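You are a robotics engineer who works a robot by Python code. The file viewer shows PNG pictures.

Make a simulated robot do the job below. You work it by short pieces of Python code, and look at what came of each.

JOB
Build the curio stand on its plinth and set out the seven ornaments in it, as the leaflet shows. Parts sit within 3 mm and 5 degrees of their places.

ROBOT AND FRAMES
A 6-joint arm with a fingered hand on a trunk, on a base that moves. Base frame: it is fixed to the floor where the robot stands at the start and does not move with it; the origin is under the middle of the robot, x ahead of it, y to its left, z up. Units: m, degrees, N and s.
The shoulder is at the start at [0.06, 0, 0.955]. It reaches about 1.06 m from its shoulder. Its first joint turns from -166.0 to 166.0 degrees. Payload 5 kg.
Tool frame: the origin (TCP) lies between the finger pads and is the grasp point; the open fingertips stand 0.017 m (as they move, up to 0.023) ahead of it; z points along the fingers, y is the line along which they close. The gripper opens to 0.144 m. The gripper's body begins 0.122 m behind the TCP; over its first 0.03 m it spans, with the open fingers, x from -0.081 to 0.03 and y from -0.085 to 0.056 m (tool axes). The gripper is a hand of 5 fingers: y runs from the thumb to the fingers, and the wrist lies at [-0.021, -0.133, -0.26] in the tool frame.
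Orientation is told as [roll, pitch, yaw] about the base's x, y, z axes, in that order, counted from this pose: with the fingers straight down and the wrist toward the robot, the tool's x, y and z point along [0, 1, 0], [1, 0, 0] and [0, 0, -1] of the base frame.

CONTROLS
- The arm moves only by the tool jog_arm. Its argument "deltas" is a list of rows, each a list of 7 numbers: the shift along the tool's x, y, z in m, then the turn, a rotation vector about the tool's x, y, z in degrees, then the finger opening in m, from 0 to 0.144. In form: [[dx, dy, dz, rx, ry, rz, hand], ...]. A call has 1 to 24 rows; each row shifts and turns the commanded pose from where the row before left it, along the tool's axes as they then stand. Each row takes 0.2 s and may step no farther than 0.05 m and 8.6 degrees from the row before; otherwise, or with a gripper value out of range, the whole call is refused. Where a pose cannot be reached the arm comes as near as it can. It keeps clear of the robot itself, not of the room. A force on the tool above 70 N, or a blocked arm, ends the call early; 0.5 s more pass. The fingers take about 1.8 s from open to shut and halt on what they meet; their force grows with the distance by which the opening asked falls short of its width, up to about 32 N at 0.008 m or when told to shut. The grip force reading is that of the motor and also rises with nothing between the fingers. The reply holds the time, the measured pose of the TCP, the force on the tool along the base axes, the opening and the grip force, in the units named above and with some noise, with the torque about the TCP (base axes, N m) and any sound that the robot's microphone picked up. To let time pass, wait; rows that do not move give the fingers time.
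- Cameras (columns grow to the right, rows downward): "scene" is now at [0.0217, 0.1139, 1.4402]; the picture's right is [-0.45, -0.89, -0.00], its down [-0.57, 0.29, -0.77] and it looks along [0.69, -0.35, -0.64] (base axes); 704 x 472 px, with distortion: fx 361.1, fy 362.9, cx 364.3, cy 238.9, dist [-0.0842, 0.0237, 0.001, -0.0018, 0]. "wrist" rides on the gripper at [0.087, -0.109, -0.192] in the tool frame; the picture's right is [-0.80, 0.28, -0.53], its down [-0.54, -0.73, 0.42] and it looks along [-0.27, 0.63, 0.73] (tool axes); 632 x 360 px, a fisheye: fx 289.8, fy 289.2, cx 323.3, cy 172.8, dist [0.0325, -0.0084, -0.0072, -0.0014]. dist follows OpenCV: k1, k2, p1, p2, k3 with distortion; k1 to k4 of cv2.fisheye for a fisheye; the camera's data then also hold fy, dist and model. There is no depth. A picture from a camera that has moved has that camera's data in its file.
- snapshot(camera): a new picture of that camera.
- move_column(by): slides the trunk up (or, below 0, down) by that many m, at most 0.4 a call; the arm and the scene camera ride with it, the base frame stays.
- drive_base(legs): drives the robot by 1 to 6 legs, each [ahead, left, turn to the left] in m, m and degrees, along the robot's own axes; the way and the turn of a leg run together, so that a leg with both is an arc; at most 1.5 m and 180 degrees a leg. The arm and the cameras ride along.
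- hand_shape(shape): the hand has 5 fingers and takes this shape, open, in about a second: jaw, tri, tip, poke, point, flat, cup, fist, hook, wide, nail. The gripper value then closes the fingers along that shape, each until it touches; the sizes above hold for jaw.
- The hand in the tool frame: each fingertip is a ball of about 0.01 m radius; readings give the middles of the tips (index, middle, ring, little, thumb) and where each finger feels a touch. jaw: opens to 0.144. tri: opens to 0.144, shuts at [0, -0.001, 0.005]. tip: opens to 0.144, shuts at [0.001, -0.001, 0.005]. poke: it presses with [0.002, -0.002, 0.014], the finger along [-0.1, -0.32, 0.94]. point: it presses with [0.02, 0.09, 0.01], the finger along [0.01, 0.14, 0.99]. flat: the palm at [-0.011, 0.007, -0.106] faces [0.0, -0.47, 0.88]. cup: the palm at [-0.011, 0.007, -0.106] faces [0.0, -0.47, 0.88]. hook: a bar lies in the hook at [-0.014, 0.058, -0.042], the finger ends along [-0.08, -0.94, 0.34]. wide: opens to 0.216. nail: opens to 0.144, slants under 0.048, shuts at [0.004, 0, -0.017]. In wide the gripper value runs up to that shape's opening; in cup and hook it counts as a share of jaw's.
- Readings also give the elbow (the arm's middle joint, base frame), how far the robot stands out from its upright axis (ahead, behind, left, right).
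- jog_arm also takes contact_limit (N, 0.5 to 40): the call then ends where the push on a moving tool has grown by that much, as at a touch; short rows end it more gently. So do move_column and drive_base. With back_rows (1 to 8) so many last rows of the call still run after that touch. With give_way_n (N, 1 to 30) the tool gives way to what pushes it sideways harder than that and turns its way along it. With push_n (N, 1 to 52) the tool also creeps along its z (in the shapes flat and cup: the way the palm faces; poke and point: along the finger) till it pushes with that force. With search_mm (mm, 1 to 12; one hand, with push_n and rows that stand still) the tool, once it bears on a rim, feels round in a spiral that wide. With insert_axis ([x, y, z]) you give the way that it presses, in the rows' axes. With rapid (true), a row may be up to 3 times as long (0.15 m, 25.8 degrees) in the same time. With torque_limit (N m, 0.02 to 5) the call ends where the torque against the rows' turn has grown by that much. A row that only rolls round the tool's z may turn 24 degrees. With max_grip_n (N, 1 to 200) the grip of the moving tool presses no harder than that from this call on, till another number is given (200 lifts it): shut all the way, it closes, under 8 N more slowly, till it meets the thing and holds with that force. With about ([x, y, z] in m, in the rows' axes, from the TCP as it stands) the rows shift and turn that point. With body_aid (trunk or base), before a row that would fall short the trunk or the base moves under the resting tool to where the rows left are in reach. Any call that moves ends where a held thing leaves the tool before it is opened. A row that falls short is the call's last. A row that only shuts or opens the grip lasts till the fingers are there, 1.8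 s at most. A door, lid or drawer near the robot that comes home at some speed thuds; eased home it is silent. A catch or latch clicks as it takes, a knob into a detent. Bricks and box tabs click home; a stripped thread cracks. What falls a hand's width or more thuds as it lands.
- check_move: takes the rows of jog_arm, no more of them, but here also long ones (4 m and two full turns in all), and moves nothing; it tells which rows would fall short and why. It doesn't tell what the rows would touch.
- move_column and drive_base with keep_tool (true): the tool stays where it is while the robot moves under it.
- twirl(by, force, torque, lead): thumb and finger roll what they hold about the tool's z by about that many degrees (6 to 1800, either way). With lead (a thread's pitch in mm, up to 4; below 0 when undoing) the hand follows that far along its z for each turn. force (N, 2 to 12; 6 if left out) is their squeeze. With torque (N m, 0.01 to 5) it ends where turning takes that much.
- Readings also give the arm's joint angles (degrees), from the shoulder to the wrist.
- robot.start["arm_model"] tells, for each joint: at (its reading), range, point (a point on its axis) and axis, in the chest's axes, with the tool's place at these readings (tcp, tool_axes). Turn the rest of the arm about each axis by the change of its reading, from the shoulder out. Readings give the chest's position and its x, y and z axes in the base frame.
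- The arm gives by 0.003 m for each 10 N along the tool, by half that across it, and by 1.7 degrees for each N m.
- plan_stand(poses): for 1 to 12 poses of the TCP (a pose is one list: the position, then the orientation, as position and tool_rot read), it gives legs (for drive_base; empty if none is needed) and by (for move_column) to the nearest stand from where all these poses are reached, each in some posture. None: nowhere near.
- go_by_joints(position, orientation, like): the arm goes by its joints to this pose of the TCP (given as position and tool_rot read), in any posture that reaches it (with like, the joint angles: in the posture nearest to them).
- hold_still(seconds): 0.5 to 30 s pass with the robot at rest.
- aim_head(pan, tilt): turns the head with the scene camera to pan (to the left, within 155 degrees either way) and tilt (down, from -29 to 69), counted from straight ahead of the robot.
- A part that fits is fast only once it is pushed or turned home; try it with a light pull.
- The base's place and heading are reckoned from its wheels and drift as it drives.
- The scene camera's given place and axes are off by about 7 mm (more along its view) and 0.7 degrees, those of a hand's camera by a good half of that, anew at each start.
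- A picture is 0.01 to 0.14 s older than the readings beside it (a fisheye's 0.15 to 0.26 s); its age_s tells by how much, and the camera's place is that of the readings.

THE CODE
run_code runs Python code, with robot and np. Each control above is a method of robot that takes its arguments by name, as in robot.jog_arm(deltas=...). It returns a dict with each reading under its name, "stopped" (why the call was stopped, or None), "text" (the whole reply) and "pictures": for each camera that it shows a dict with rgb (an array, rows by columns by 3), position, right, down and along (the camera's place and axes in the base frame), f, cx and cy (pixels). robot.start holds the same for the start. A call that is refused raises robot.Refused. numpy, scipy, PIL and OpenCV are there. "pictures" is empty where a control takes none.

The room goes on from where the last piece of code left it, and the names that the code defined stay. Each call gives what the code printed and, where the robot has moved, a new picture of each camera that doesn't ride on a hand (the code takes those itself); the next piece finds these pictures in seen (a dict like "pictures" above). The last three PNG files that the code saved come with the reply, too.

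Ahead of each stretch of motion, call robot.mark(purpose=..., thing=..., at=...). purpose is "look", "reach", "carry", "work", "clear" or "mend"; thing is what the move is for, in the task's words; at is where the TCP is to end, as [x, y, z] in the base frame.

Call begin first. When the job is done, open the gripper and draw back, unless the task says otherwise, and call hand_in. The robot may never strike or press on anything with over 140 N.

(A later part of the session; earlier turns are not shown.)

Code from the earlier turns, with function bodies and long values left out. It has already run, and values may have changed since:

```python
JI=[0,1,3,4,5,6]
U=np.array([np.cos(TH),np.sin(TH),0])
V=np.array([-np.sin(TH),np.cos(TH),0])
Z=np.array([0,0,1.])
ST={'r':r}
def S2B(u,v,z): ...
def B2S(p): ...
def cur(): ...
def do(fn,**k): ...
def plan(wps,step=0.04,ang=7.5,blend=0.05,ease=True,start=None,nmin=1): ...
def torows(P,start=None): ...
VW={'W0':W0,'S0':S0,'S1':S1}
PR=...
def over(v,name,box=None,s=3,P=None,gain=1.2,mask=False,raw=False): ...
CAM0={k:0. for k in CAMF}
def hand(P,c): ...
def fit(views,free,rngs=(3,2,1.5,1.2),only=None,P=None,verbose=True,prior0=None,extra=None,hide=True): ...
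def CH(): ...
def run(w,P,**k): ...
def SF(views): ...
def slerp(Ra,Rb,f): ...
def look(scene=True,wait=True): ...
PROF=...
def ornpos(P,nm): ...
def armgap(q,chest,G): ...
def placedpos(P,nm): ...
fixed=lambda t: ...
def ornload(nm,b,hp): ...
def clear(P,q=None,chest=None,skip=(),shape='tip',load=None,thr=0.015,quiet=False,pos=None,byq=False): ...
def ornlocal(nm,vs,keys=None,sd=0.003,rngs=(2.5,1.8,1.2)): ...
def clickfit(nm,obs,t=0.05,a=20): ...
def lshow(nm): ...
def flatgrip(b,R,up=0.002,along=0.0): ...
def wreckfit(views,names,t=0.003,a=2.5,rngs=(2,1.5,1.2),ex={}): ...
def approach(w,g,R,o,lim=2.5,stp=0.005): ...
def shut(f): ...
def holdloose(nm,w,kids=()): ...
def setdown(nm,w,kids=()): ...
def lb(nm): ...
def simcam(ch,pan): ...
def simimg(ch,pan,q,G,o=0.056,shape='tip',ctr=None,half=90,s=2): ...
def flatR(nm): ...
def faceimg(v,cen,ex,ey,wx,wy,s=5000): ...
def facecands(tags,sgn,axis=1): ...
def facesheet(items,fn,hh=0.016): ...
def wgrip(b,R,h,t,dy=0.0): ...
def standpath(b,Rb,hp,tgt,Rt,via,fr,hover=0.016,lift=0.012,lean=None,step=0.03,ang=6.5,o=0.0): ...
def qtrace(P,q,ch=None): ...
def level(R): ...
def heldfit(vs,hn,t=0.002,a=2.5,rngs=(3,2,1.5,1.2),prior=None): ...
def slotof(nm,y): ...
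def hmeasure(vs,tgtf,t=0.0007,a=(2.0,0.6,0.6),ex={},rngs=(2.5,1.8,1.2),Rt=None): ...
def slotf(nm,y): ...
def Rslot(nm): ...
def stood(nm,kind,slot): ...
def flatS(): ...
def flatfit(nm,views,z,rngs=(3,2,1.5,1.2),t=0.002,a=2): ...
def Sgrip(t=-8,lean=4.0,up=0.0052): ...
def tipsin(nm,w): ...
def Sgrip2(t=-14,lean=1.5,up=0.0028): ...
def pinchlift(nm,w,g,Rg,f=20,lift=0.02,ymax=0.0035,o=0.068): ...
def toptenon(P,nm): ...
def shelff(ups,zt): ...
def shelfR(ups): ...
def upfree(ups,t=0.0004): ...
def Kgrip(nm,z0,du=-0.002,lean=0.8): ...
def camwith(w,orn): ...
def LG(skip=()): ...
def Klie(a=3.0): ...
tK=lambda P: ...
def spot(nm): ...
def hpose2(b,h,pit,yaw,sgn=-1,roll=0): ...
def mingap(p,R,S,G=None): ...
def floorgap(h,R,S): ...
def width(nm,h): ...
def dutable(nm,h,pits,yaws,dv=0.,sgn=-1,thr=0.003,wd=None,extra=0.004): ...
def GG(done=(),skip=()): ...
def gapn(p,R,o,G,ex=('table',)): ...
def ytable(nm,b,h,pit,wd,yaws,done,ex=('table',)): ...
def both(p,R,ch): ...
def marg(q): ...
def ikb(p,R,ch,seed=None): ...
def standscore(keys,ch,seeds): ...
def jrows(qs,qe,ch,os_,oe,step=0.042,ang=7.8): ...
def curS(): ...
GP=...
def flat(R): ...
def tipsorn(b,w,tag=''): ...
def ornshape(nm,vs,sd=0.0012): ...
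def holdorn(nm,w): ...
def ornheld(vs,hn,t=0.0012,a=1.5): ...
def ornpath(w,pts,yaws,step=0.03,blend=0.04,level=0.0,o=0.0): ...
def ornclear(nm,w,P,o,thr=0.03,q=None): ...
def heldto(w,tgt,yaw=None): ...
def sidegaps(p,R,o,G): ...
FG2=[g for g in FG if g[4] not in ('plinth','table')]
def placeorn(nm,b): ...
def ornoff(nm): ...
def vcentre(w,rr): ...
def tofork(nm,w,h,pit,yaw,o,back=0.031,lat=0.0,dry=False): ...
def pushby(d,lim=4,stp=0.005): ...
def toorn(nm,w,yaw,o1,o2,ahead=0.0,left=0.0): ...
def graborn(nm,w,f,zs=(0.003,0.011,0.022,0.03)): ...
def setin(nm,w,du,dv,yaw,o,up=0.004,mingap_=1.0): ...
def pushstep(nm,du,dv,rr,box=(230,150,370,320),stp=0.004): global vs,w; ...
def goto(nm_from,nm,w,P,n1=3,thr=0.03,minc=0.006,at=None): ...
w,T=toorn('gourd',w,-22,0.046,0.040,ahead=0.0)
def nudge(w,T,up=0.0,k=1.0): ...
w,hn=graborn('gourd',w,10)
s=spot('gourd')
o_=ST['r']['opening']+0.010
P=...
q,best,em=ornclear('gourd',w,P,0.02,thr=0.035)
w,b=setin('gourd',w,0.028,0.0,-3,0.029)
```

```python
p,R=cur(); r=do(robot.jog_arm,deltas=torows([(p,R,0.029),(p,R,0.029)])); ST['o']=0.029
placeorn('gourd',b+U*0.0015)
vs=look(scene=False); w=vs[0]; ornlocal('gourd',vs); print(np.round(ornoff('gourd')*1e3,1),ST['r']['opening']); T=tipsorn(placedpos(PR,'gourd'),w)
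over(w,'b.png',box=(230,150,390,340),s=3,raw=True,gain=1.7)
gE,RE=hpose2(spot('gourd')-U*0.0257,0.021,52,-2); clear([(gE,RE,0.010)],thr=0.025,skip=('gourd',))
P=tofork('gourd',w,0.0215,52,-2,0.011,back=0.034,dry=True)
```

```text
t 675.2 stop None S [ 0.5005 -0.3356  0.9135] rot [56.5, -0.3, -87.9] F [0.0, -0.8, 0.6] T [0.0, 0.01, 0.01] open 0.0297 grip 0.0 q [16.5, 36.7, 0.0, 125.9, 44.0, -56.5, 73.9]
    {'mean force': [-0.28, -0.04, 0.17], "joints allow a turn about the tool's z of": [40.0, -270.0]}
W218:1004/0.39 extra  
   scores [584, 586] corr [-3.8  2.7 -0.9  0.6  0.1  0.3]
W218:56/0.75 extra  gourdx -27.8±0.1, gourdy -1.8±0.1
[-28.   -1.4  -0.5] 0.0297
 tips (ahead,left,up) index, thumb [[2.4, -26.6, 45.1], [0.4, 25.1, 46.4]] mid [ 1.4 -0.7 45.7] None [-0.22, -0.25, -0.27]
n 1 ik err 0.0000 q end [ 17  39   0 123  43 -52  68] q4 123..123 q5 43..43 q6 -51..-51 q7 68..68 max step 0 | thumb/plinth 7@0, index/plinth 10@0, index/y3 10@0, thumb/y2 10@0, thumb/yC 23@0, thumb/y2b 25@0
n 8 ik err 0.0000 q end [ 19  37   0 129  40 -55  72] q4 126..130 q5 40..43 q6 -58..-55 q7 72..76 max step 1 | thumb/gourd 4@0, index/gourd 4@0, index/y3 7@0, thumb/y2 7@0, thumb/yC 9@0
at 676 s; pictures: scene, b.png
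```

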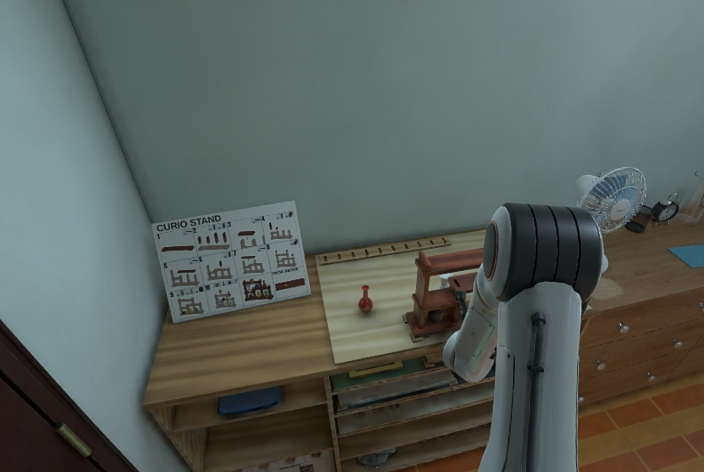

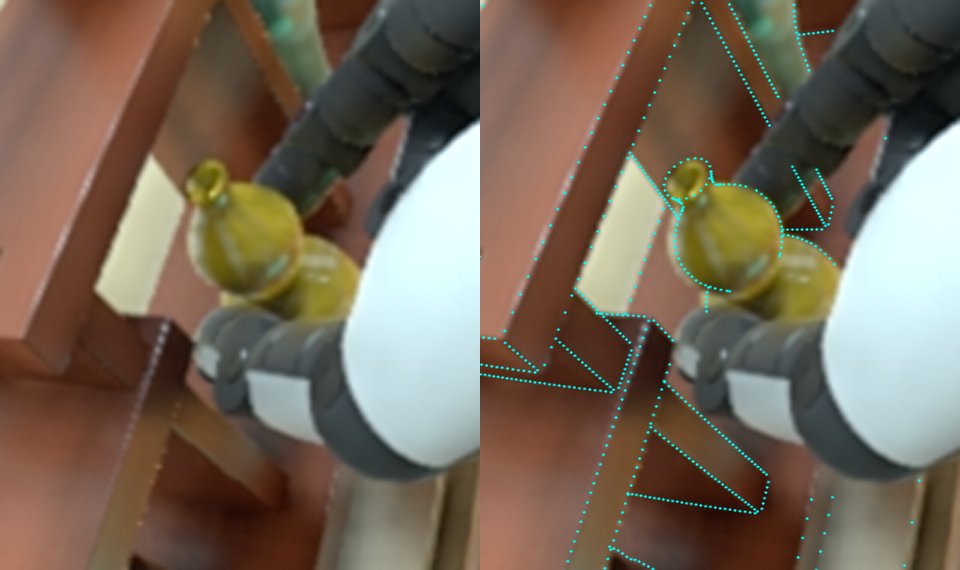

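```python
robot.mark(purpose='work',thing='gourd vase',at=[float(x) for x in spot('gourd')-U*0.03+Z*0.024])
P=tofork('gourd',w,0.021,52,-2,0.011,back=0.034)
vs=look(scene=False); w=vs[0]; ornlocal('gourd',vs); print(np.round(ornoff('gourd')*1e3,1),ST['r']['opening']); T=tipsorn(placedpos(PR,'gourd'),w)
c,hw,z=vcentre(w,0.0305); d=B2S(c-spot('gourd')); print(np.round(d*1e3,1),hw)
over(w,'b.png',box=(210,130,390,340),s=3,raw=True,gain=1.7)
if abs(d[1])<0.003 and 0.0165<d[2]<0.024:
    gp=ornoff('gourd')[0]-d[0]; PR['gourdx']-=gp; PR['gourdy']+=(d[1]-ornoff('gourd')[1])
    pushstep('gourd',-d[0]-0.007,-d[1],0.0305,stp=0.004)
```

```text
n 8 ik err 0.0000 q end [ 19  37   0 129  40 -55  73] q4 126..130 q5 40..43 q6 -58..-55 q7 72..76 max step 1 | thumb/gourd 4@0, index/gourd 4@0, index/y3 7@0, thumb/y2 7@0, thumb/yC 9@0
t 677.8 stop None S [ 0.4654 -0.3344  0.8876] rot [52.0, -0.3, -86.5] F [-0.3, 0.8, -0.4] T [0.02, 0.01, 0.01] open 0.0153 grip 10.1 q [18.7, 36.6, 0.0, 129.6, 40.7, -56.1, 72.7]
    {"joints allow a turn about the tool's z of": [40.0, -270.0]}
W219:1135/0.38 extra  
   scores [666, 668] corr [-2.2  2.4 -0.5  0.3 -1.1  0.1]
W219:82/0.79 extra  gourdx -26.7±0.1, gourdy -1.8±0.1
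[-26.9  -1.4  -0.5] 0.0102
 tips (ahead,left,up) index, thumb [[-33.8, -14.6, 21.6], [-35.8, 13.9, 21.6]] mid [-34.8  -0.3  21.6] None [-0.08, 0.07, -0.09]
[-34.7   0.4  21. ] 0.014283013700628615
t 680.2 stop None S [ 0.4918 -0.3348  0.8875] rot [51.9, -0.3, -86.5] F [0.0, 0.2, -0.1] T [0.01, 0.0, -0.02] open 0.0116 grip 0.0 q [17.2, 37.9, 0.0, 125.4, 42.8, -53.3, 69.6]
    {"joints allow a turn about the tool's z of": [40.0, -270.0]}
W220:1063/0.38 extra  
   scores [616, 618] corr [-1.5  1.7 -0.8 -0.6 -0.7 -0.2]
W220:70/0.65 S220:5/0.32 extra  gourdx -6.0±0.1, gourdy -1.9±0.1
ornament off [-6.2 -1.5 -0.5] 0.0116
 tips (ahead,left,up) index, thumb [[-27.8, -15.7, 20.5], [-29.8, 15.1, 20.6]] mid [-28.8  -0.3  20.6] None [0.15, -0.39, -0.19]
by fork [-8.7 -0.  20. ] 0.015431283994038264
at 681 s; pictures: scene, b.png, a.png
```

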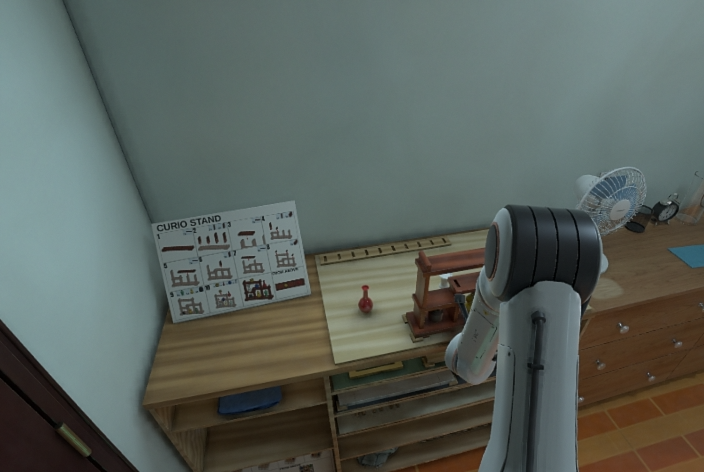

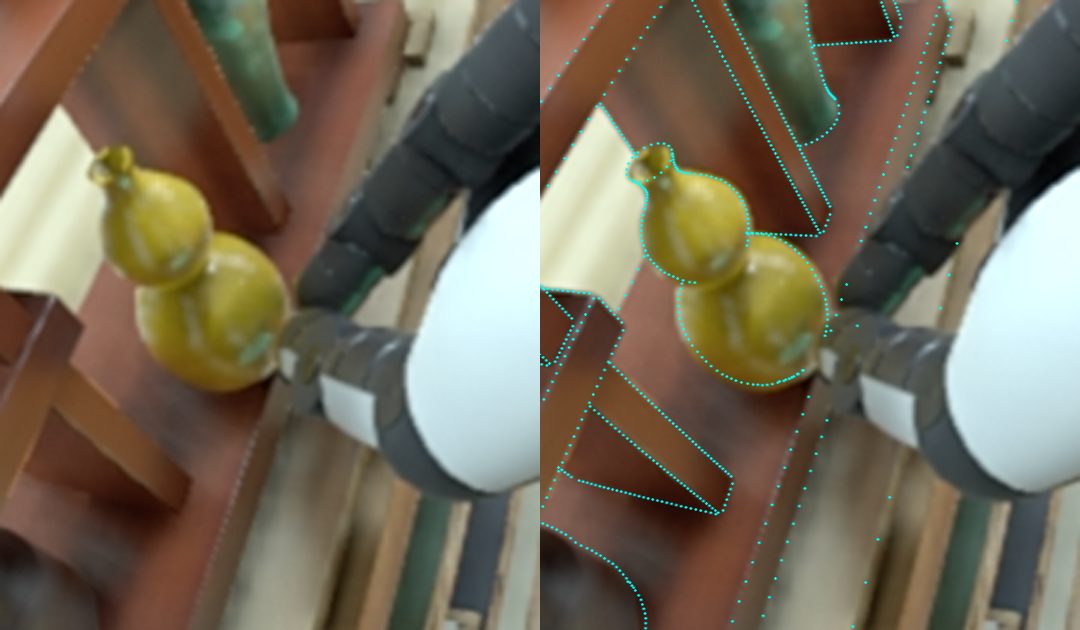

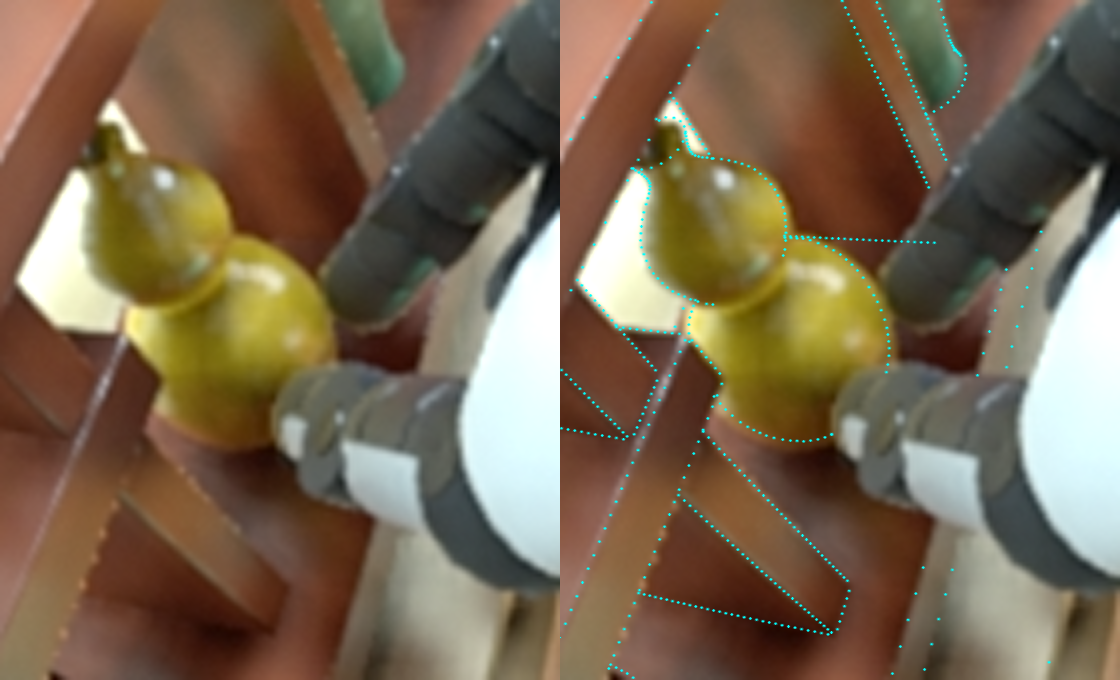

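```python
F={'gourdr%d'%i:0.001 for i in range(len(PROF['gourd']))}; F.update(gourdx=0.002,gourdy=0.002)
fit(['W220'],F,rngs=(2.5,1.8,1.2),only=lambda t:t=='gourd'); print(np.round(ornoff('gourd')*1e3,1))
d=ornoff('gourd')
pushstep('gourd',float(np.clip(-d[0],0.006,0.0075)),float(np.clip(-d[1],0,0.001)),0.0315,stp=0.003)
```

```text
W220:88/0.33 extra  gourdr0 13.1±0.7, gourdr1 18.1±0.7, gourdr2 21.4±0.3, gourdr3 21.9±0.3, gourdr4 20.6±0.3, gourdr5 15.8±0.6, gourdr6 8.5±1.0, gourdr7 10.7±0.3, gourdr8 14.5±0.2, gourdr9 13.9±0.2, gourdr10 9.1±0.3, gourdr11 5.6±0.2, gourdr12 4.7±0.1, gourdr13 5.6±0.1, gourdx -6.8±0.2, gourdy -1.3±0.1
[-7.  -0.9 -0.5]
t 681.8 stop None S [ 0.4997 -0.3351  0.8875] rot [52.0, -0.3, -86.5] F [-1.0, 0.1, -0.1] T [0.03, 0.0, 0.0] open 0.0116 grip 0.0 q [16.8, 38.4, 0.0, 124.3, 43.4, -52.8, 68.9]
    {"joints allow a turn about the tool's z of": [40.0, -270.0]}
W221:1007/0.39 extra  
   scores [577, 581] corr [-1.7  2.8 -1.6 -1.2 -0.9  0.1]
W221:63/0.41 S221:0/0.00 extra  gourdx -0.1±0.1, gourdy -1.3±0.1
ornament off [-0.3 -0.9 -0.5] 0.0116
 tips (ahead,left,up) index, thumb [[-26.9, -15.9, 20.0], [-28.9, 14.9, 20.1]] mid [-27.9  -0.5  20. ] None [0.23, -0.35, 0.3]
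by fork [-0.7  0.4 19.5] 0.015431278485276782
at 682 s; pictures: scene, a.png
```

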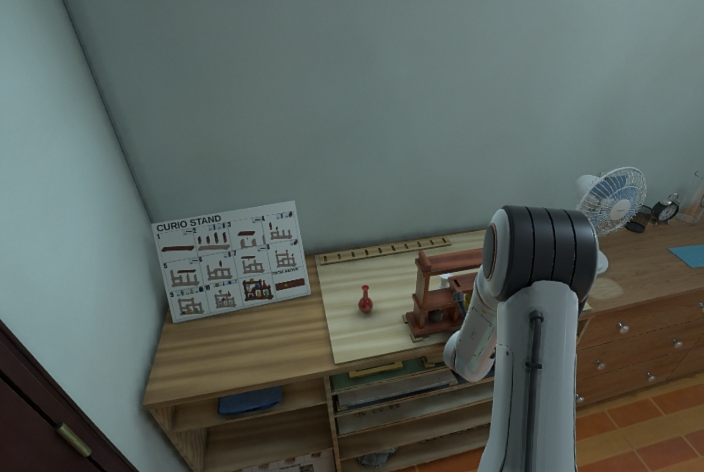

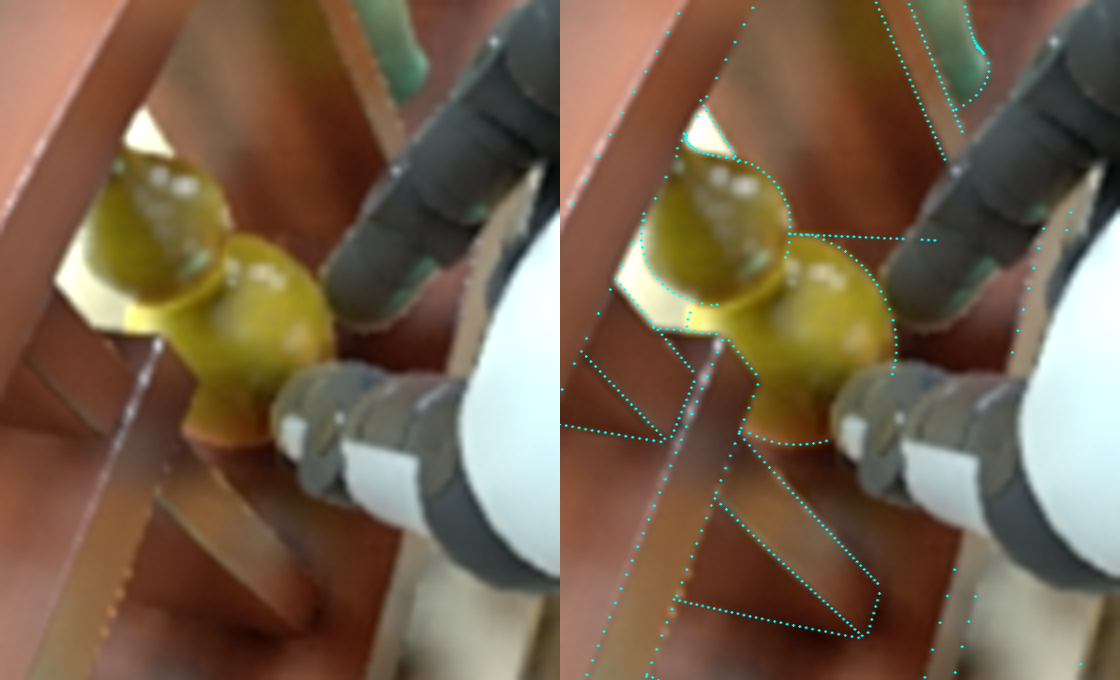

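```python
ph,Rh=hand(PR,VW[w]); gG,RG=hpose2(ornpos(PR,'red'),*GP['red'],-5)
hv=gG-flat(RG)*0.04+Z*0.008; ST['o']=0.011
P=[(ph-U*0.004,Rh,0.011)]+plan([(ph-U*0.07+Z*0.008,Rh,0.011),(S2B(0.435,-0.12,0.925),slerp(Rh,RG,0.6),0.03),(S2B(0.52,-0.047,0.925),RG,0.04),(hv,RG,0.04)],start=(ph-U*0.004,Rh),step=0.038,blend=0.05)
q,best,em=clear(P[1:],thr=0.035); q,_,_=clear([(gG,RG,0.036)],q,thr=0.035); print(len(P))
for pit in (36,42,48):
  for yaw in (45,50,55,60):
    g,R_=hpose2(spot('red'),0.064,pit,yaw); q_=ikb(g,R_,CH())
    print(pit,yaw,None if q_ is None else np.round(q_[JI]),gapn(g,R_,0.016,FG2),gapn(g,R_,0.028,FG2),None if q_ is None else armgap(q_,CH(),FG2))
```

```text
n 13 ik err 0.0000 q end [-20  40   0 105 113 -57  26] q4 104..139 q5 39..112 q6 -58..-53 q7 25..73 max step 9 | thumb/plinth 11@0, index/plinth 13@0, thumb/gourd 19@0, index/gourd 21@0, thumb/y2 23@0, index/y3 25@0, thumb/red 33@12, index/red 33@12, thumb/table 33@0
n 1 ik err 0.0000 q end [-19  45   0  97 115 -57  21] q4 96..96 q5 114..114 q6 -56..-56 q7 21..21 max step 0 | thumb/red 12@0, index/red 13@0, middle/red 26@0
14
36 45 [  41.   33.   89. -107.  -38.  153.] (11, 'thumb', 'yA') (8, 'thumb', 'yA') (148, 'wristj', 'yK3i')
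36 50 [  42.   35.   85. -107.  -44.  153.] (12, 'thumb', 'yA') (9, 'thumb', 'yA') (152, 'wristj', 'yK3i')
36 55 [  43.   38.   81. -106.  -50.  153.] (13, 'thumb', 'yA') (10, 'thumb', 'yA') (156, 'wristj', 'yK3i')
36 60 [  43.   40.   76. -106.  -56.  153.] (14, 'thumb', 'yA') (12, 'thumb', 'yA') (160, 'wristj', 'yK3i')
42 45 [ 43.  34.  90. -96. -42. 148.] (11, 'thumb', 'yA') (7, 'thumb', 'yA') (152, 'wristj', 'yK3i')
42 50 [ 44.  37.  85. -98. -48. 150.] (12, 'thumb', 'yA') (8, 'thumb', 'yA') (156, 'wristj', 'yK3i')
42 55 [ 44.  40.  81. -99. -55. 151.] (13, 'thumb', 'yA') (10, 'thumb', 'yA') (160, 'wristj', 'yK3i')
42 60 [  45.   43.   75. -100.  -61.  153.] (14, 'thumb', 'yA') (11, 'thumb', 'yA') (164, 'wristj', 'yK3i')
48 45 [ 45.  36.  90. -87. -47. 145.] (11, 'thumb', 'yA') (7, 'thumb', 'yA') (156, 'wristj', 'yK3i')
48 50 [ 45.  39.  85. -90. -53. 148.] (12, 'thumb', 'yA') (8, 'thumb', 'yA') (161, 'wristj', 'yK3i')
48 55 [ 46.  42.  80. -92. -59. 151.] (13, 'thumb', 'yA') (10, 'thumb', 'yA') (165, 'wristj', 'yK3i')
48 60 [ 46.  45.  74. -93. -66. 154.] (14, 'thumb', 'yA') (11, 'thumb', 'yA') (169, 'wristj', 'yK3i')
at 682 s; pictures: none, as the robot has not moved
```

```python
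def basepath(nm,pts,yaws,h,pit,step=0.035,blend=0.06,o=0.02):
    wps=[]; pb,py=pts[0],yaws[0]
    for x,y in zip(pts[1:],yaws[1:]):
        m=max(1,int(np.ceil(abs(y-py)/25)))
        for a in np.arange(1,m+1)/m: wps.append(hpose2(pb+(x-pb)*a,h,pit,py+(y-py)*a)+(o,))
        pb,py=x,y
    so=ST['o']; ST['o']=o; st=hpose2(pts[0],h,pit,yaws[0]); P=plan(wps,step=step,blend=blend,start=st); ST['o']=so; return P,ornload(nm,pts[0],st)
s=spot('red'); b0=ornpos(PR,'red')
for pit in (42,50,56):
    pts=[b0+Z*0.03,S2B(0.44,-0.09,0.93),S2B(0.42,-0.40,0.99),S2B(0.47,-0.475,1.005),s+S2B(-0.012,-0.012,0.012),s+Z*0.002]
    Pp,ld=basepath('red',pts,[-5,0,35,52,52,52],0.064,pit)
    q0_=ikb(*hpose2(b0,0.064,pit,-5),CH()); print(pit); clear(Pp,q0_,load=ld,skip=('red',),thr=0.035)
```

```text
42
n 21 ik err 0.0000 q end [ 44  38   0  83 -98 -51 151] q4 82..143 q5 -99..115 q6 -56..-17 q7 19..151 max step 32 | load/yB 1@20, load/yK4i 9@18, load/yK4 9@18, thumb/yA 11@20, thumb/yM 18@20, thumb/yMt 20@20, thumb/yK3b 23@20, load/yM 23@20, thumb/yK3 24@20, load/yK4b 24@18, thumb/yK3i 28@20, load/yA 28@20, load/y4t 29@19, load/y4 30@18, load/yMb 31@20, load/y3t 34@20, load/y3 34@20, load/table 35@0
50
n 21 ik err 0.0016 q end [ 46  41   0  83 -89 -57 149] q4 82..147 q5 -89..104 q6 -61..-31 q7 36..150 max step 22 | load/yB 1@20, load/yK4i 9@18, load/yK4 9@18, thumb/yA 10@20, thumb/yM 18@20, thumb/yMt 20@20, thumb/yK3b 22@20, thumb/yK3 23@20, load/yM 23@20, load/yK4b 24@18, load/yA 28@20, load/y4t 29@19, load/y4 30@18, thumb/yK3i 30@20, load/yMb 31@20, load/y3t 34@20, load/y3 34@20, load/table 35@0
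56
n 21 ik err 0.0309 q end [ 47  43   0  82 -82 -62 149] q4 81..147 q5 -83..97 q6 -66..-42 q7 49..150 max step 19 | load/yB 1@20, load/yK4i 9@18, load/yK4 9@18, thumb/yA 10@20, thumb/yM 18@20, thumb/yMt 20@20, thumb/yK3b 22@20, thumb/yK3 23@20, load/yM 23@20, load/yK4b 24@19, load/yA 28@20, load/y4t 29@19, thumb/yK3i 30@20, load/y4 30@18, load/yMb 31@20, load/y3t 34@20, little/yK4i 34@20, load/y3 34@20, load/table 35@0
at 682 s; pictures: none, as the robot has not moved
```

```python
for pit in (44,47):
  for dv in (0.0,-0.006):
    pts=[b0+Z*0.03,S2B(0.45,-0.09,0.92),S2B(0.445,-0.33,0.965),S2B(0.445,-0.44+dv,1.0),s+S2B(-0.015,dv*0.5,0.011),s+Z*0.002]
    Pp,ld=basepath('red',pts,[-5,0,30,54,54,54],0.064,pit,blend=0.04)
    q0_=ikb(*hpose2(b0,0.064,pit,-5),CH()); print(pit,dv); clear(Pp,q0_,load=ld,skip=('red',),thr=0.03)
```

```text
44 0.0
n 19 ik err 0.0000 q end [ 45  40   0  81 -96 -55 151] q4 81..142 q5 -96..112 q6 -57..-22 q7 23..150 max step 28 | load/yB 1@18, thumb/yA 10@17, thumb/yM 19@18, thumb/yK3 20@17, thumb/yMt 21@18, thumb/yK3b 23@18, load/yM 23@18, load/yK4 25@18, load/yK4i 25@18, thumb/yK3i 26@17, load/yA 28@18
44 -0.006
n 19 ik err 0.0000 q end [ 45  40   0  81 -96 -55 151] q4 81..142 q5 -96..112 q6 -58..-22 q7 23..150 max step 28 | load/yB 1@18, thumb/yA 11@18, thumb/yM 19@18, thumb/yMt 21@18, thumb/yK3 23@17, thumb/yK3b 23@18, load/yM 23@18, load/yK4i 23@17, load/yK4 25@17, load/yA 28@18, thumb/yK3i 28@17
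47 0.0
n 19 ik err 0.0000 q end [ 46  41   0  81 -93 -57 150] q4 81..143 q5 -92..108 q6 -60..-28 q7 30..150 max step 25 | load/yB 1@18, thumb/yA 10@17, thumb/yM 19@18, thumb/yK3 20@17, thumb/yMt 21@18, thumb/yK3b 23@18, load/yM 23@18, load/yK4 25@18, thumb/yK3i 25@17, load/yK4i 25@18, load/yA 28@18
47 -0.006
n 19 ik err 0.0000 q end [ 46  41   0  81 -93 -57 150] q4 81..143 q5 -92..108 q6 -60..-28 q7 30..150 max step 25 | load/yB 1@18, thumb/yA 11@18, thumb/yM 19@18, thumb/yMt 21@18, thumb/yK3 23@17, thumb/yK3b 23@18, load/yM 23@18, load/yK4i 23@17, load/yK4 25@17, thumb/yK3i 28@17, load/yA 28@18
at 682 s; pictures: none, as the robot has not moved
```

```python
GP['red']=(0.065,46)
ph,Rh=hand(PR,VW[w]); gG,RG=hpose2(ornpos(PR,'red'),*GP['red'],-5)
hv=gG-flat(RG)*0.04+Z*0.008; ST['o']=0.011
P=[(ph-U*0.004,Rh,0.011)]+plan([(ph-U*0.07+Z*0.008,Rh,0.011),(S2B(0.435,-0.12,0.925),slerp(Rh,RG,0.6),0.03),(S2B(0.52,-0.047,0.925),RG,0.04),(hv,RG,0.04)],start=(ph-U*0.004,Rh),step=0.038,blend=0.05)
r=goto('gourd vase','red vase',w,P,at=gG)
vs=look(); w=vs[0]
ornshape('red',['W186','S189','S190','W191','W201',w])
over(w,'a.png',s=2,gain=1.4); over(vs[1],'b.png',box=(400,270,540,350),s=8,gain=1.7)
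```

```text
n 13 ik err 0.0000 q end [-20  40   0 107 107 -58  35] q4 106..140 q5 38..107 q6 -59..-53 q7 34..73 max step 9 | thumb/plinth 11@0, index/plinth 13@0, thumb/gourd 19@0, index/gourd 21@0, thumb/y2 23@0, index/y3 25@0
t 683.3 stop None S [ 0.4388 -0.3309  0.8948] rot [52.0, -0.3, -86.5] F [0.3, 0.6, 0.2] T [0.03, 0.01, 0.03] open 0.0116 grip 0.1 q [19.8, 33.7, 0.0, 134.3, 39.3, -58.1, 74.6]
    {"joints allow a turn about the tool's z of": [40.0, -270.0]}
t 686.6 stop None S [ 0.5901 -0.0499  0.9181] rot [46.2, 0.0, -89.9] F [0.1, 0.2, 0.3] T [0.0, -0.02, -0.01] open 0.0398 grip 0.1 q [-20.9, 40.0, 0.0, 106.7, 108.0, -58.7, 34.6]
    {"joints allow a turn about the tool's z of": [60.0, -260.0]}
W222:287/0.37 extra  
   scores [219, 222] corr [-3.9 -0.4 -0.7  0.9  1.4  1. ]
W186:63/0.30 S189:82/0.18 S190:70/0.19 W191:80/0.59 W201:86/0.23 W222:74/0.24 extra  redr0 11.7±0.7, redr1 16.5±0.3, redr2 19.0±0.2, redr3 22.0±0.1, redr4 20.0±0.1, redr5 15.3±0.2, redr6 9.0±0.2, redr7 7.1±0.1, redr8 6.6±0.1, redr9 7.2±0.1, redr10 10.5±0.1, redH 92.0±0.1, redu 633.2±0.1, redv -58.3±0.1
at 687 s; pictures: scene, a.png, b.png
```

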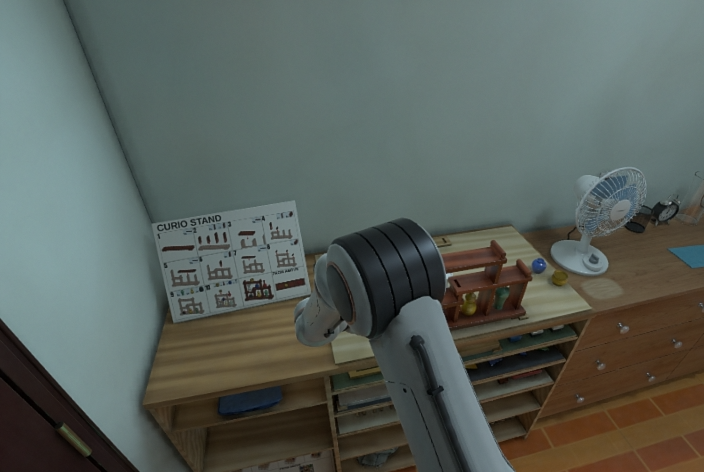

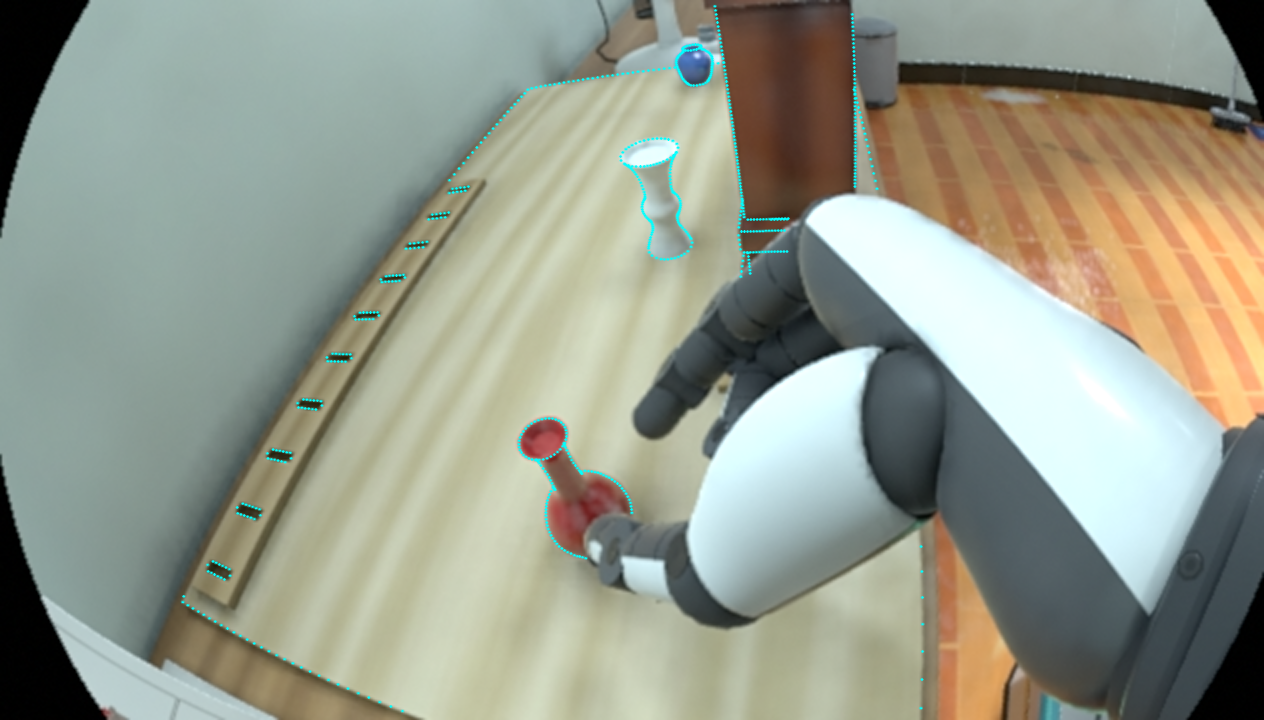

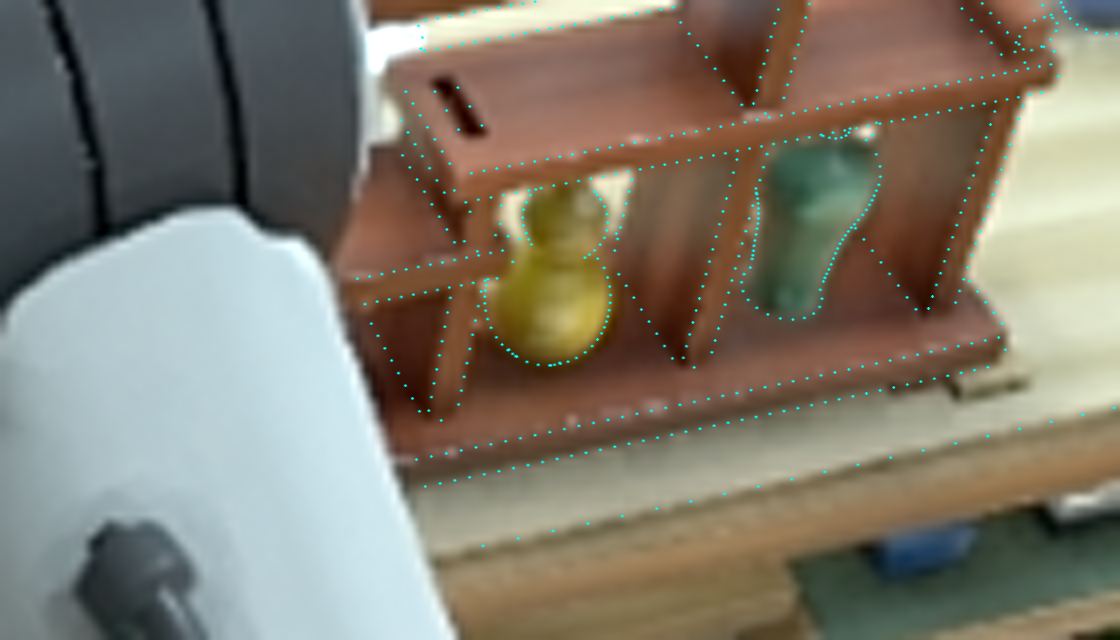

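```python
w,T=toorn('red',w,-5,0.038,0.032,ahead=-0.0003)
over(w,'a.png',box=(230,150,390,320),s=4,raw=True,gain=1.5)
```

```text
n 5 ik err 0.0000 q end [-19  45   0  99 109 -57  30] q4 98..105 q5 107..108 q6 -58..-57 q7 29..33 max step 1 | thumb/red 10@4, index/red 11@4
t 688.6 stop None S [ 0.6266 -0.0551  0.905 ] rot [46.1, -0.2, -90.0] F [-1.5, 0.6, -0.4] T [0.03, -0.02, -0.01] open 0.0295 grip 0.0 q [-19.4, 44.8, 0.0, 99.4, 108.7, -57.8, 31.1]
    {"joints allow a turn about the tool's z of": [50.0, -260.0]}
W223:382/0.43 extra  
   scores [263, 260] corr [-2.2  2.3 -0.  -0.5  0.8 -0.9]
W223:49/0.40 extra  redu 633.3±0.1, redv -58.0±0.1
 tips (ahead,left,up) index, thumb [[-1.4, -27.9, 62.4], [-1.1, 25.2, 62.7]] mid [-1.2 -1.4 62.5] None [-0.01, -0.17, 0.05]
at 689 s; pictures: scene, a.png
```

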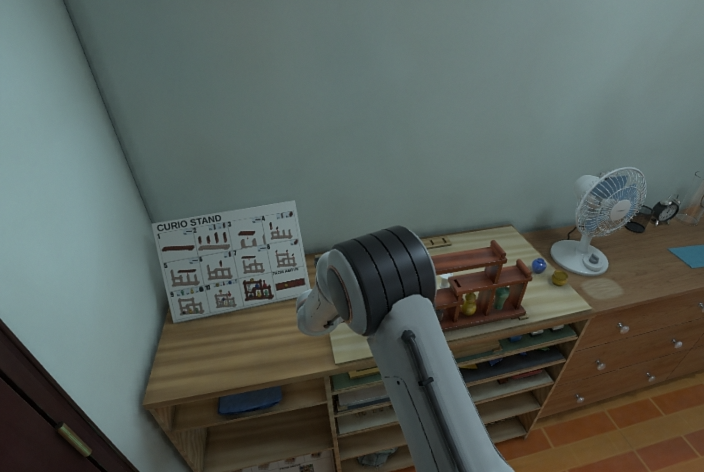

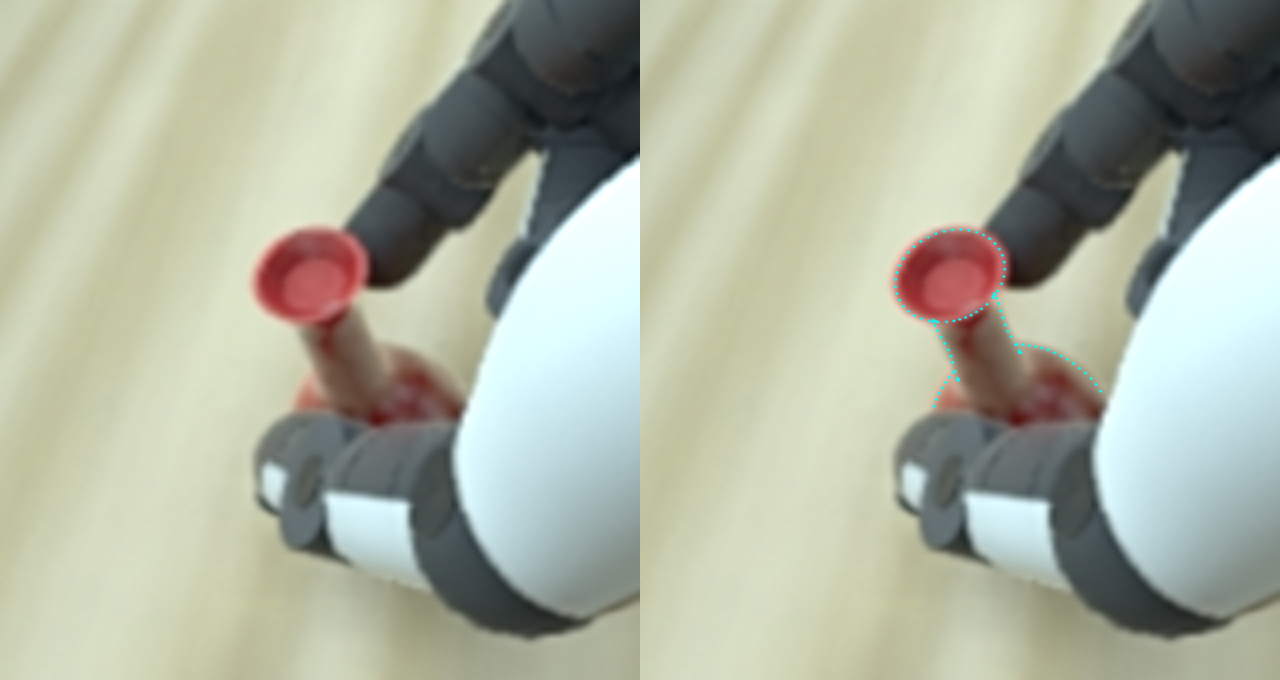

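```python
nudge(w,T,up=0.0015,k=0.9)
w,hn=graborn('red',w,10); print(ST['r']['fingertips'])
over(w,'a.png',box=(230,150,390,320),s=4,raw=True,gain=1.5)
```

```text
t 689.5 stop None S [ 0.6271 -0.0531  0.9074] rot [46.2, 0.0, -89.8] F [0.1, 0.4, 0.0] T [-0.02, 0.06, 0.0] open 0.0289 grip 0.0 q [-19.5, 44.7, 0.0, 99.2, 109.0, -57.9, 30.7]
    {"joints allow a turn about the tool's z of": [50.0, -260.0]}
t 691.2 stop None S [ 0.627  -0.0531  0.9072] rot [46.2, 0.0, -89.8] F [0.2, -0.6, 0.0] T [0.0, -0.01, -0.03] open 0.0117 grip 10.4 q [-19.5, 44.7, 0.0, 99.3, 109.0, -57.9, 30.8]
    {'mean force': [0.02, -0.28, 0.08], 'touch': [[0.0012, 0.0065, 0.006], None, None, None, [-0.0006, -0.0095, 0.0045]], "joints allow a turn about the tool's z of": [50.0, -260.0]}
   tips [[0.0017, 0.0136, 0.0066], [-0.0116, -0.0049, -0.077], [-0.0343, -0.0089, -0.0879], [-0.0516, -0.0089, -0.0953], [0.0006, -0.0179, 0.0036]] [('touch', [[0.0012, 0.0065, 0.006], None, None, None, [-0.0006, -0.0095, 0.0045]])]
t 692.4 stop None S [ 0.6282 -0.0537  0.9367] rot [45.9, 0.0, -89.8] F [-0.4, 0.4, -1.9] T [0.0, 0.03, -0.01] open 0.0117 grip 10.0 q [-19.5, 41.2, 0.0, 100.0, 111.5, -58.1, 27.1]
    {'touch': [[0.0012, 0.0058, 0.0071], None, None, None, [0.0001, -0.0073, 0.0042]], "joints allow a turn about the tool's z of": [50.0, -260.0]}
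W224:478/0.45 extra  
   scores [309, 313] corr [-4.2  2.4 -3.2  1.2 -0.  -0.2]
W224:39/0.29 extra  g20x -0.7±0.3, g20y 0.7±0.3, g20z 0.0±0.5, g20u_a -2.79±0.24, g20v_a -2.70±0.47
  base at [636.5 -59.4 872.6] tilt (about u,v) [-2.9 -2.4] open 0.0117 [[0.001, 0.0064, 0.0061], None, None, None, [0.0003, -0.0073, 0.0033]] [-0.06, -0.45, -0.58]
 tips (ahead,left,up) index, thumb [[-3.0, -13.9, 64.3], [-4.8, 18.6, 63.7]] mid [-3.9  2.4 64. ] [[0.001, 0.0064, 0.0061], None, None, None, [0.0003, -0.0073, 0.0033]] [-0.06, -0.45, -0.58]
[[0.0024, 0.0146, 0.0045], [-0.0124, -0.0046, -0.0832], [-0.0348, -0.0065, -0.0932], [-0.0517, -0.0081, -0.1004], [0.0006, -0.0179, 0.0036]]
at 693 s; pictures: scene, a.png
```

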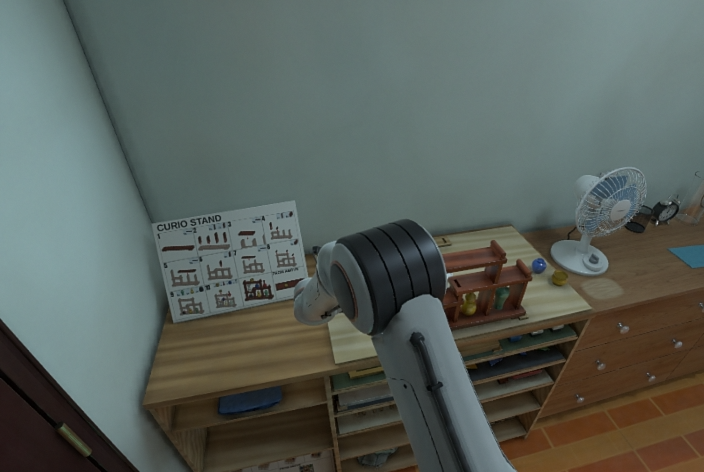

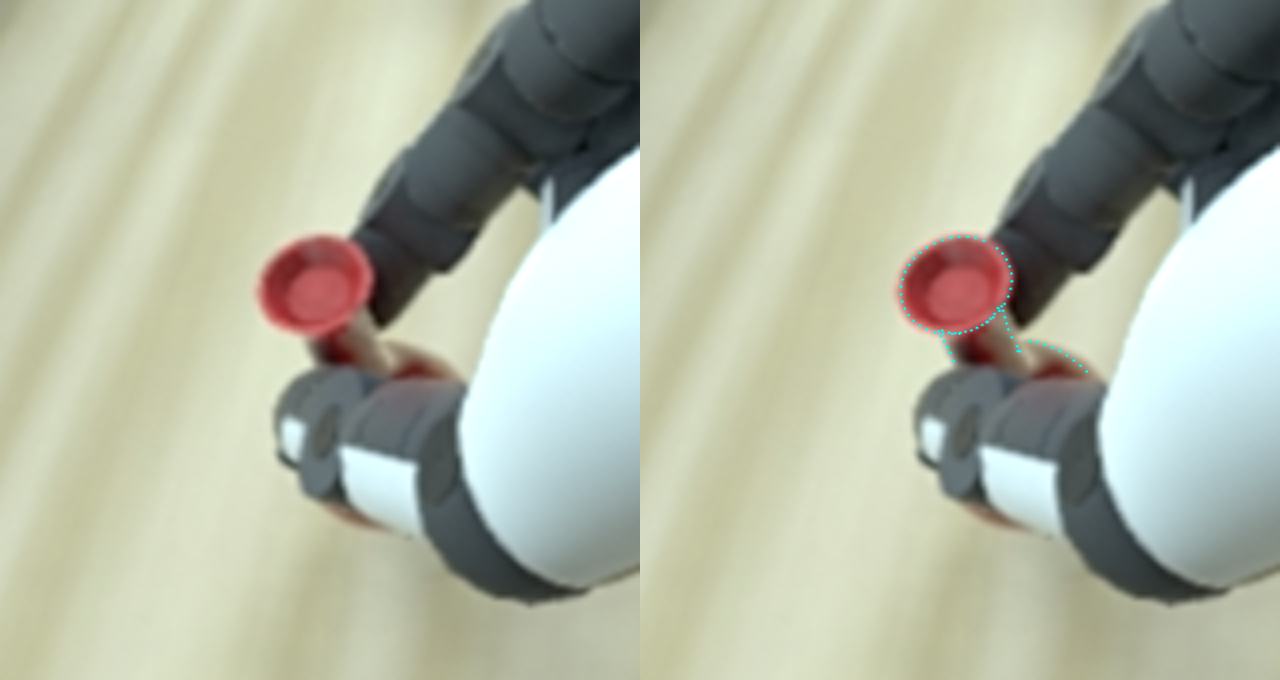

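```python
s=spot('red')
P=ornpath(w,[S2B(0.45,-0.09,0.92),S2B(0.447,-0.33,0.965),S2B(0.447,-0.445,1.002),s+S2B(-0.04,-0.005,0.014)],[0,30,54,54],step=0.033,blend=0.045,level=0.6)
q,best,em=ornclear('red',w,P,0.012,thr=0.035); print(np.round(qtrace(P,np.array(ST['r']['joint angles']))[:,[3,4,5,6]]).astype(int).tolist())
if em<1e-3 and min(v[0] for v in best.values())>0.011:
    robot.mark(purpose='carry',thing='red vase',at=[float(x) for x in P[-1][0]+S2B(0.04,0.005,-0.014)])
    r=run(w,P)
    vs=look(); w=vs[0]; fit([vs[1]],SF([vs[1]]),rngs=(2,1.5,1.2),prior0=CAM0,only=fixed); b,Rb=ornheld(vs,hn,t=0.0007,a=2); print(np.round(B2S(b-s)*1e3,1))
    over(w,'a.png',s=2,gain=1.4); over(vs[1],'b.png',box=(460,220,580,330),s=8,gain=1.5)
```

```text
n 19 ik err 0.0000 q end [ 48  36   0  85 -98 -59 153] q4 84..142 q5 -97..110 q6 -59..-21 q7 27..152 max step 28 | load/yB 13@18, load/yK4i 24@18, load/yK4 26@18, thumb/yA 27@18, load/yM 29@18, load/yA 29@18, load/yC 33@8, load/yU 34@8
[[103, 110, -57, 27], [110, 108, -56, 30], [117, 105, -55, 32], [123, 103, -54, 33], [130, 101, -53, 34], [136, 97, -51, 35], [140, 87, -45, 34], [142, 72, -38, 35], [142, 55, -31, 39], [141, 33, -25, 48], [139, 6, -22, 65], [135, -23, -22, 86], [130, -47, -24, 105], [124, -67, -30, 120], [115, -81, -38, 132], [106, -89, -48, 140], [95, -95, -57, 147], [87, -97, -59, 152], [85, -98, -59, 153]]
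t 698.0 stop None S [ 0.4911 -0.4433  1.0681] rot [44.7, 1.5, -30.9] F [0.0, -0.9, -1.1] T [0.01, 0.02, 0.0] open 0.0098 grip 10.3 q [48.0, 35.4, 0.0, 86.1, -96.6, -58.3, 151.7]
    {'touch': [[0.0007, 0.0073, 0.0056], None, None, None, [0.0007, -0.0081, 0.0049]], "joints allow a turn about the tool's z of": [10.0, -80.0]}
W225:931/0.30 extra  
   scores [588, 588] corr [-2.6  0.8  1.2 -1.  -0.6  0.3]
S225:721/0.24 extra  
W225:37/0.65 S225:67/0.42 extra  g20x -0.6±0.1, g20y 0.9±0.3, g20z -0.2±0.3, g20u_a 2.28±0.37, g20v_a 0.18±0.24
  base at [ 488.6 -441.9 1002.4] tilt (about u,v) [0.9 4.1] open 0.0098 [[0.0007, 0.0067, 0.0063], None, None, None, [-0.0001, -0.0081, 0.0051]] [0.35, -0.23, -0.4]
 tips (ahead,left,up) index, thumb [[1.7, -20.4, 62.1], [-0.4, 10.8, 63.2]] mid [ 0.7 -4.8 62.6] [[0.0007, 0.0067, 0.0063], None, None, None, [-0.0001, -0.0081, 0.0051]] [0.35, -0.23, -0.4]
[-44.7  -3.5  14.4]
at 699 s; pictures: scene, a.png, b.png
```

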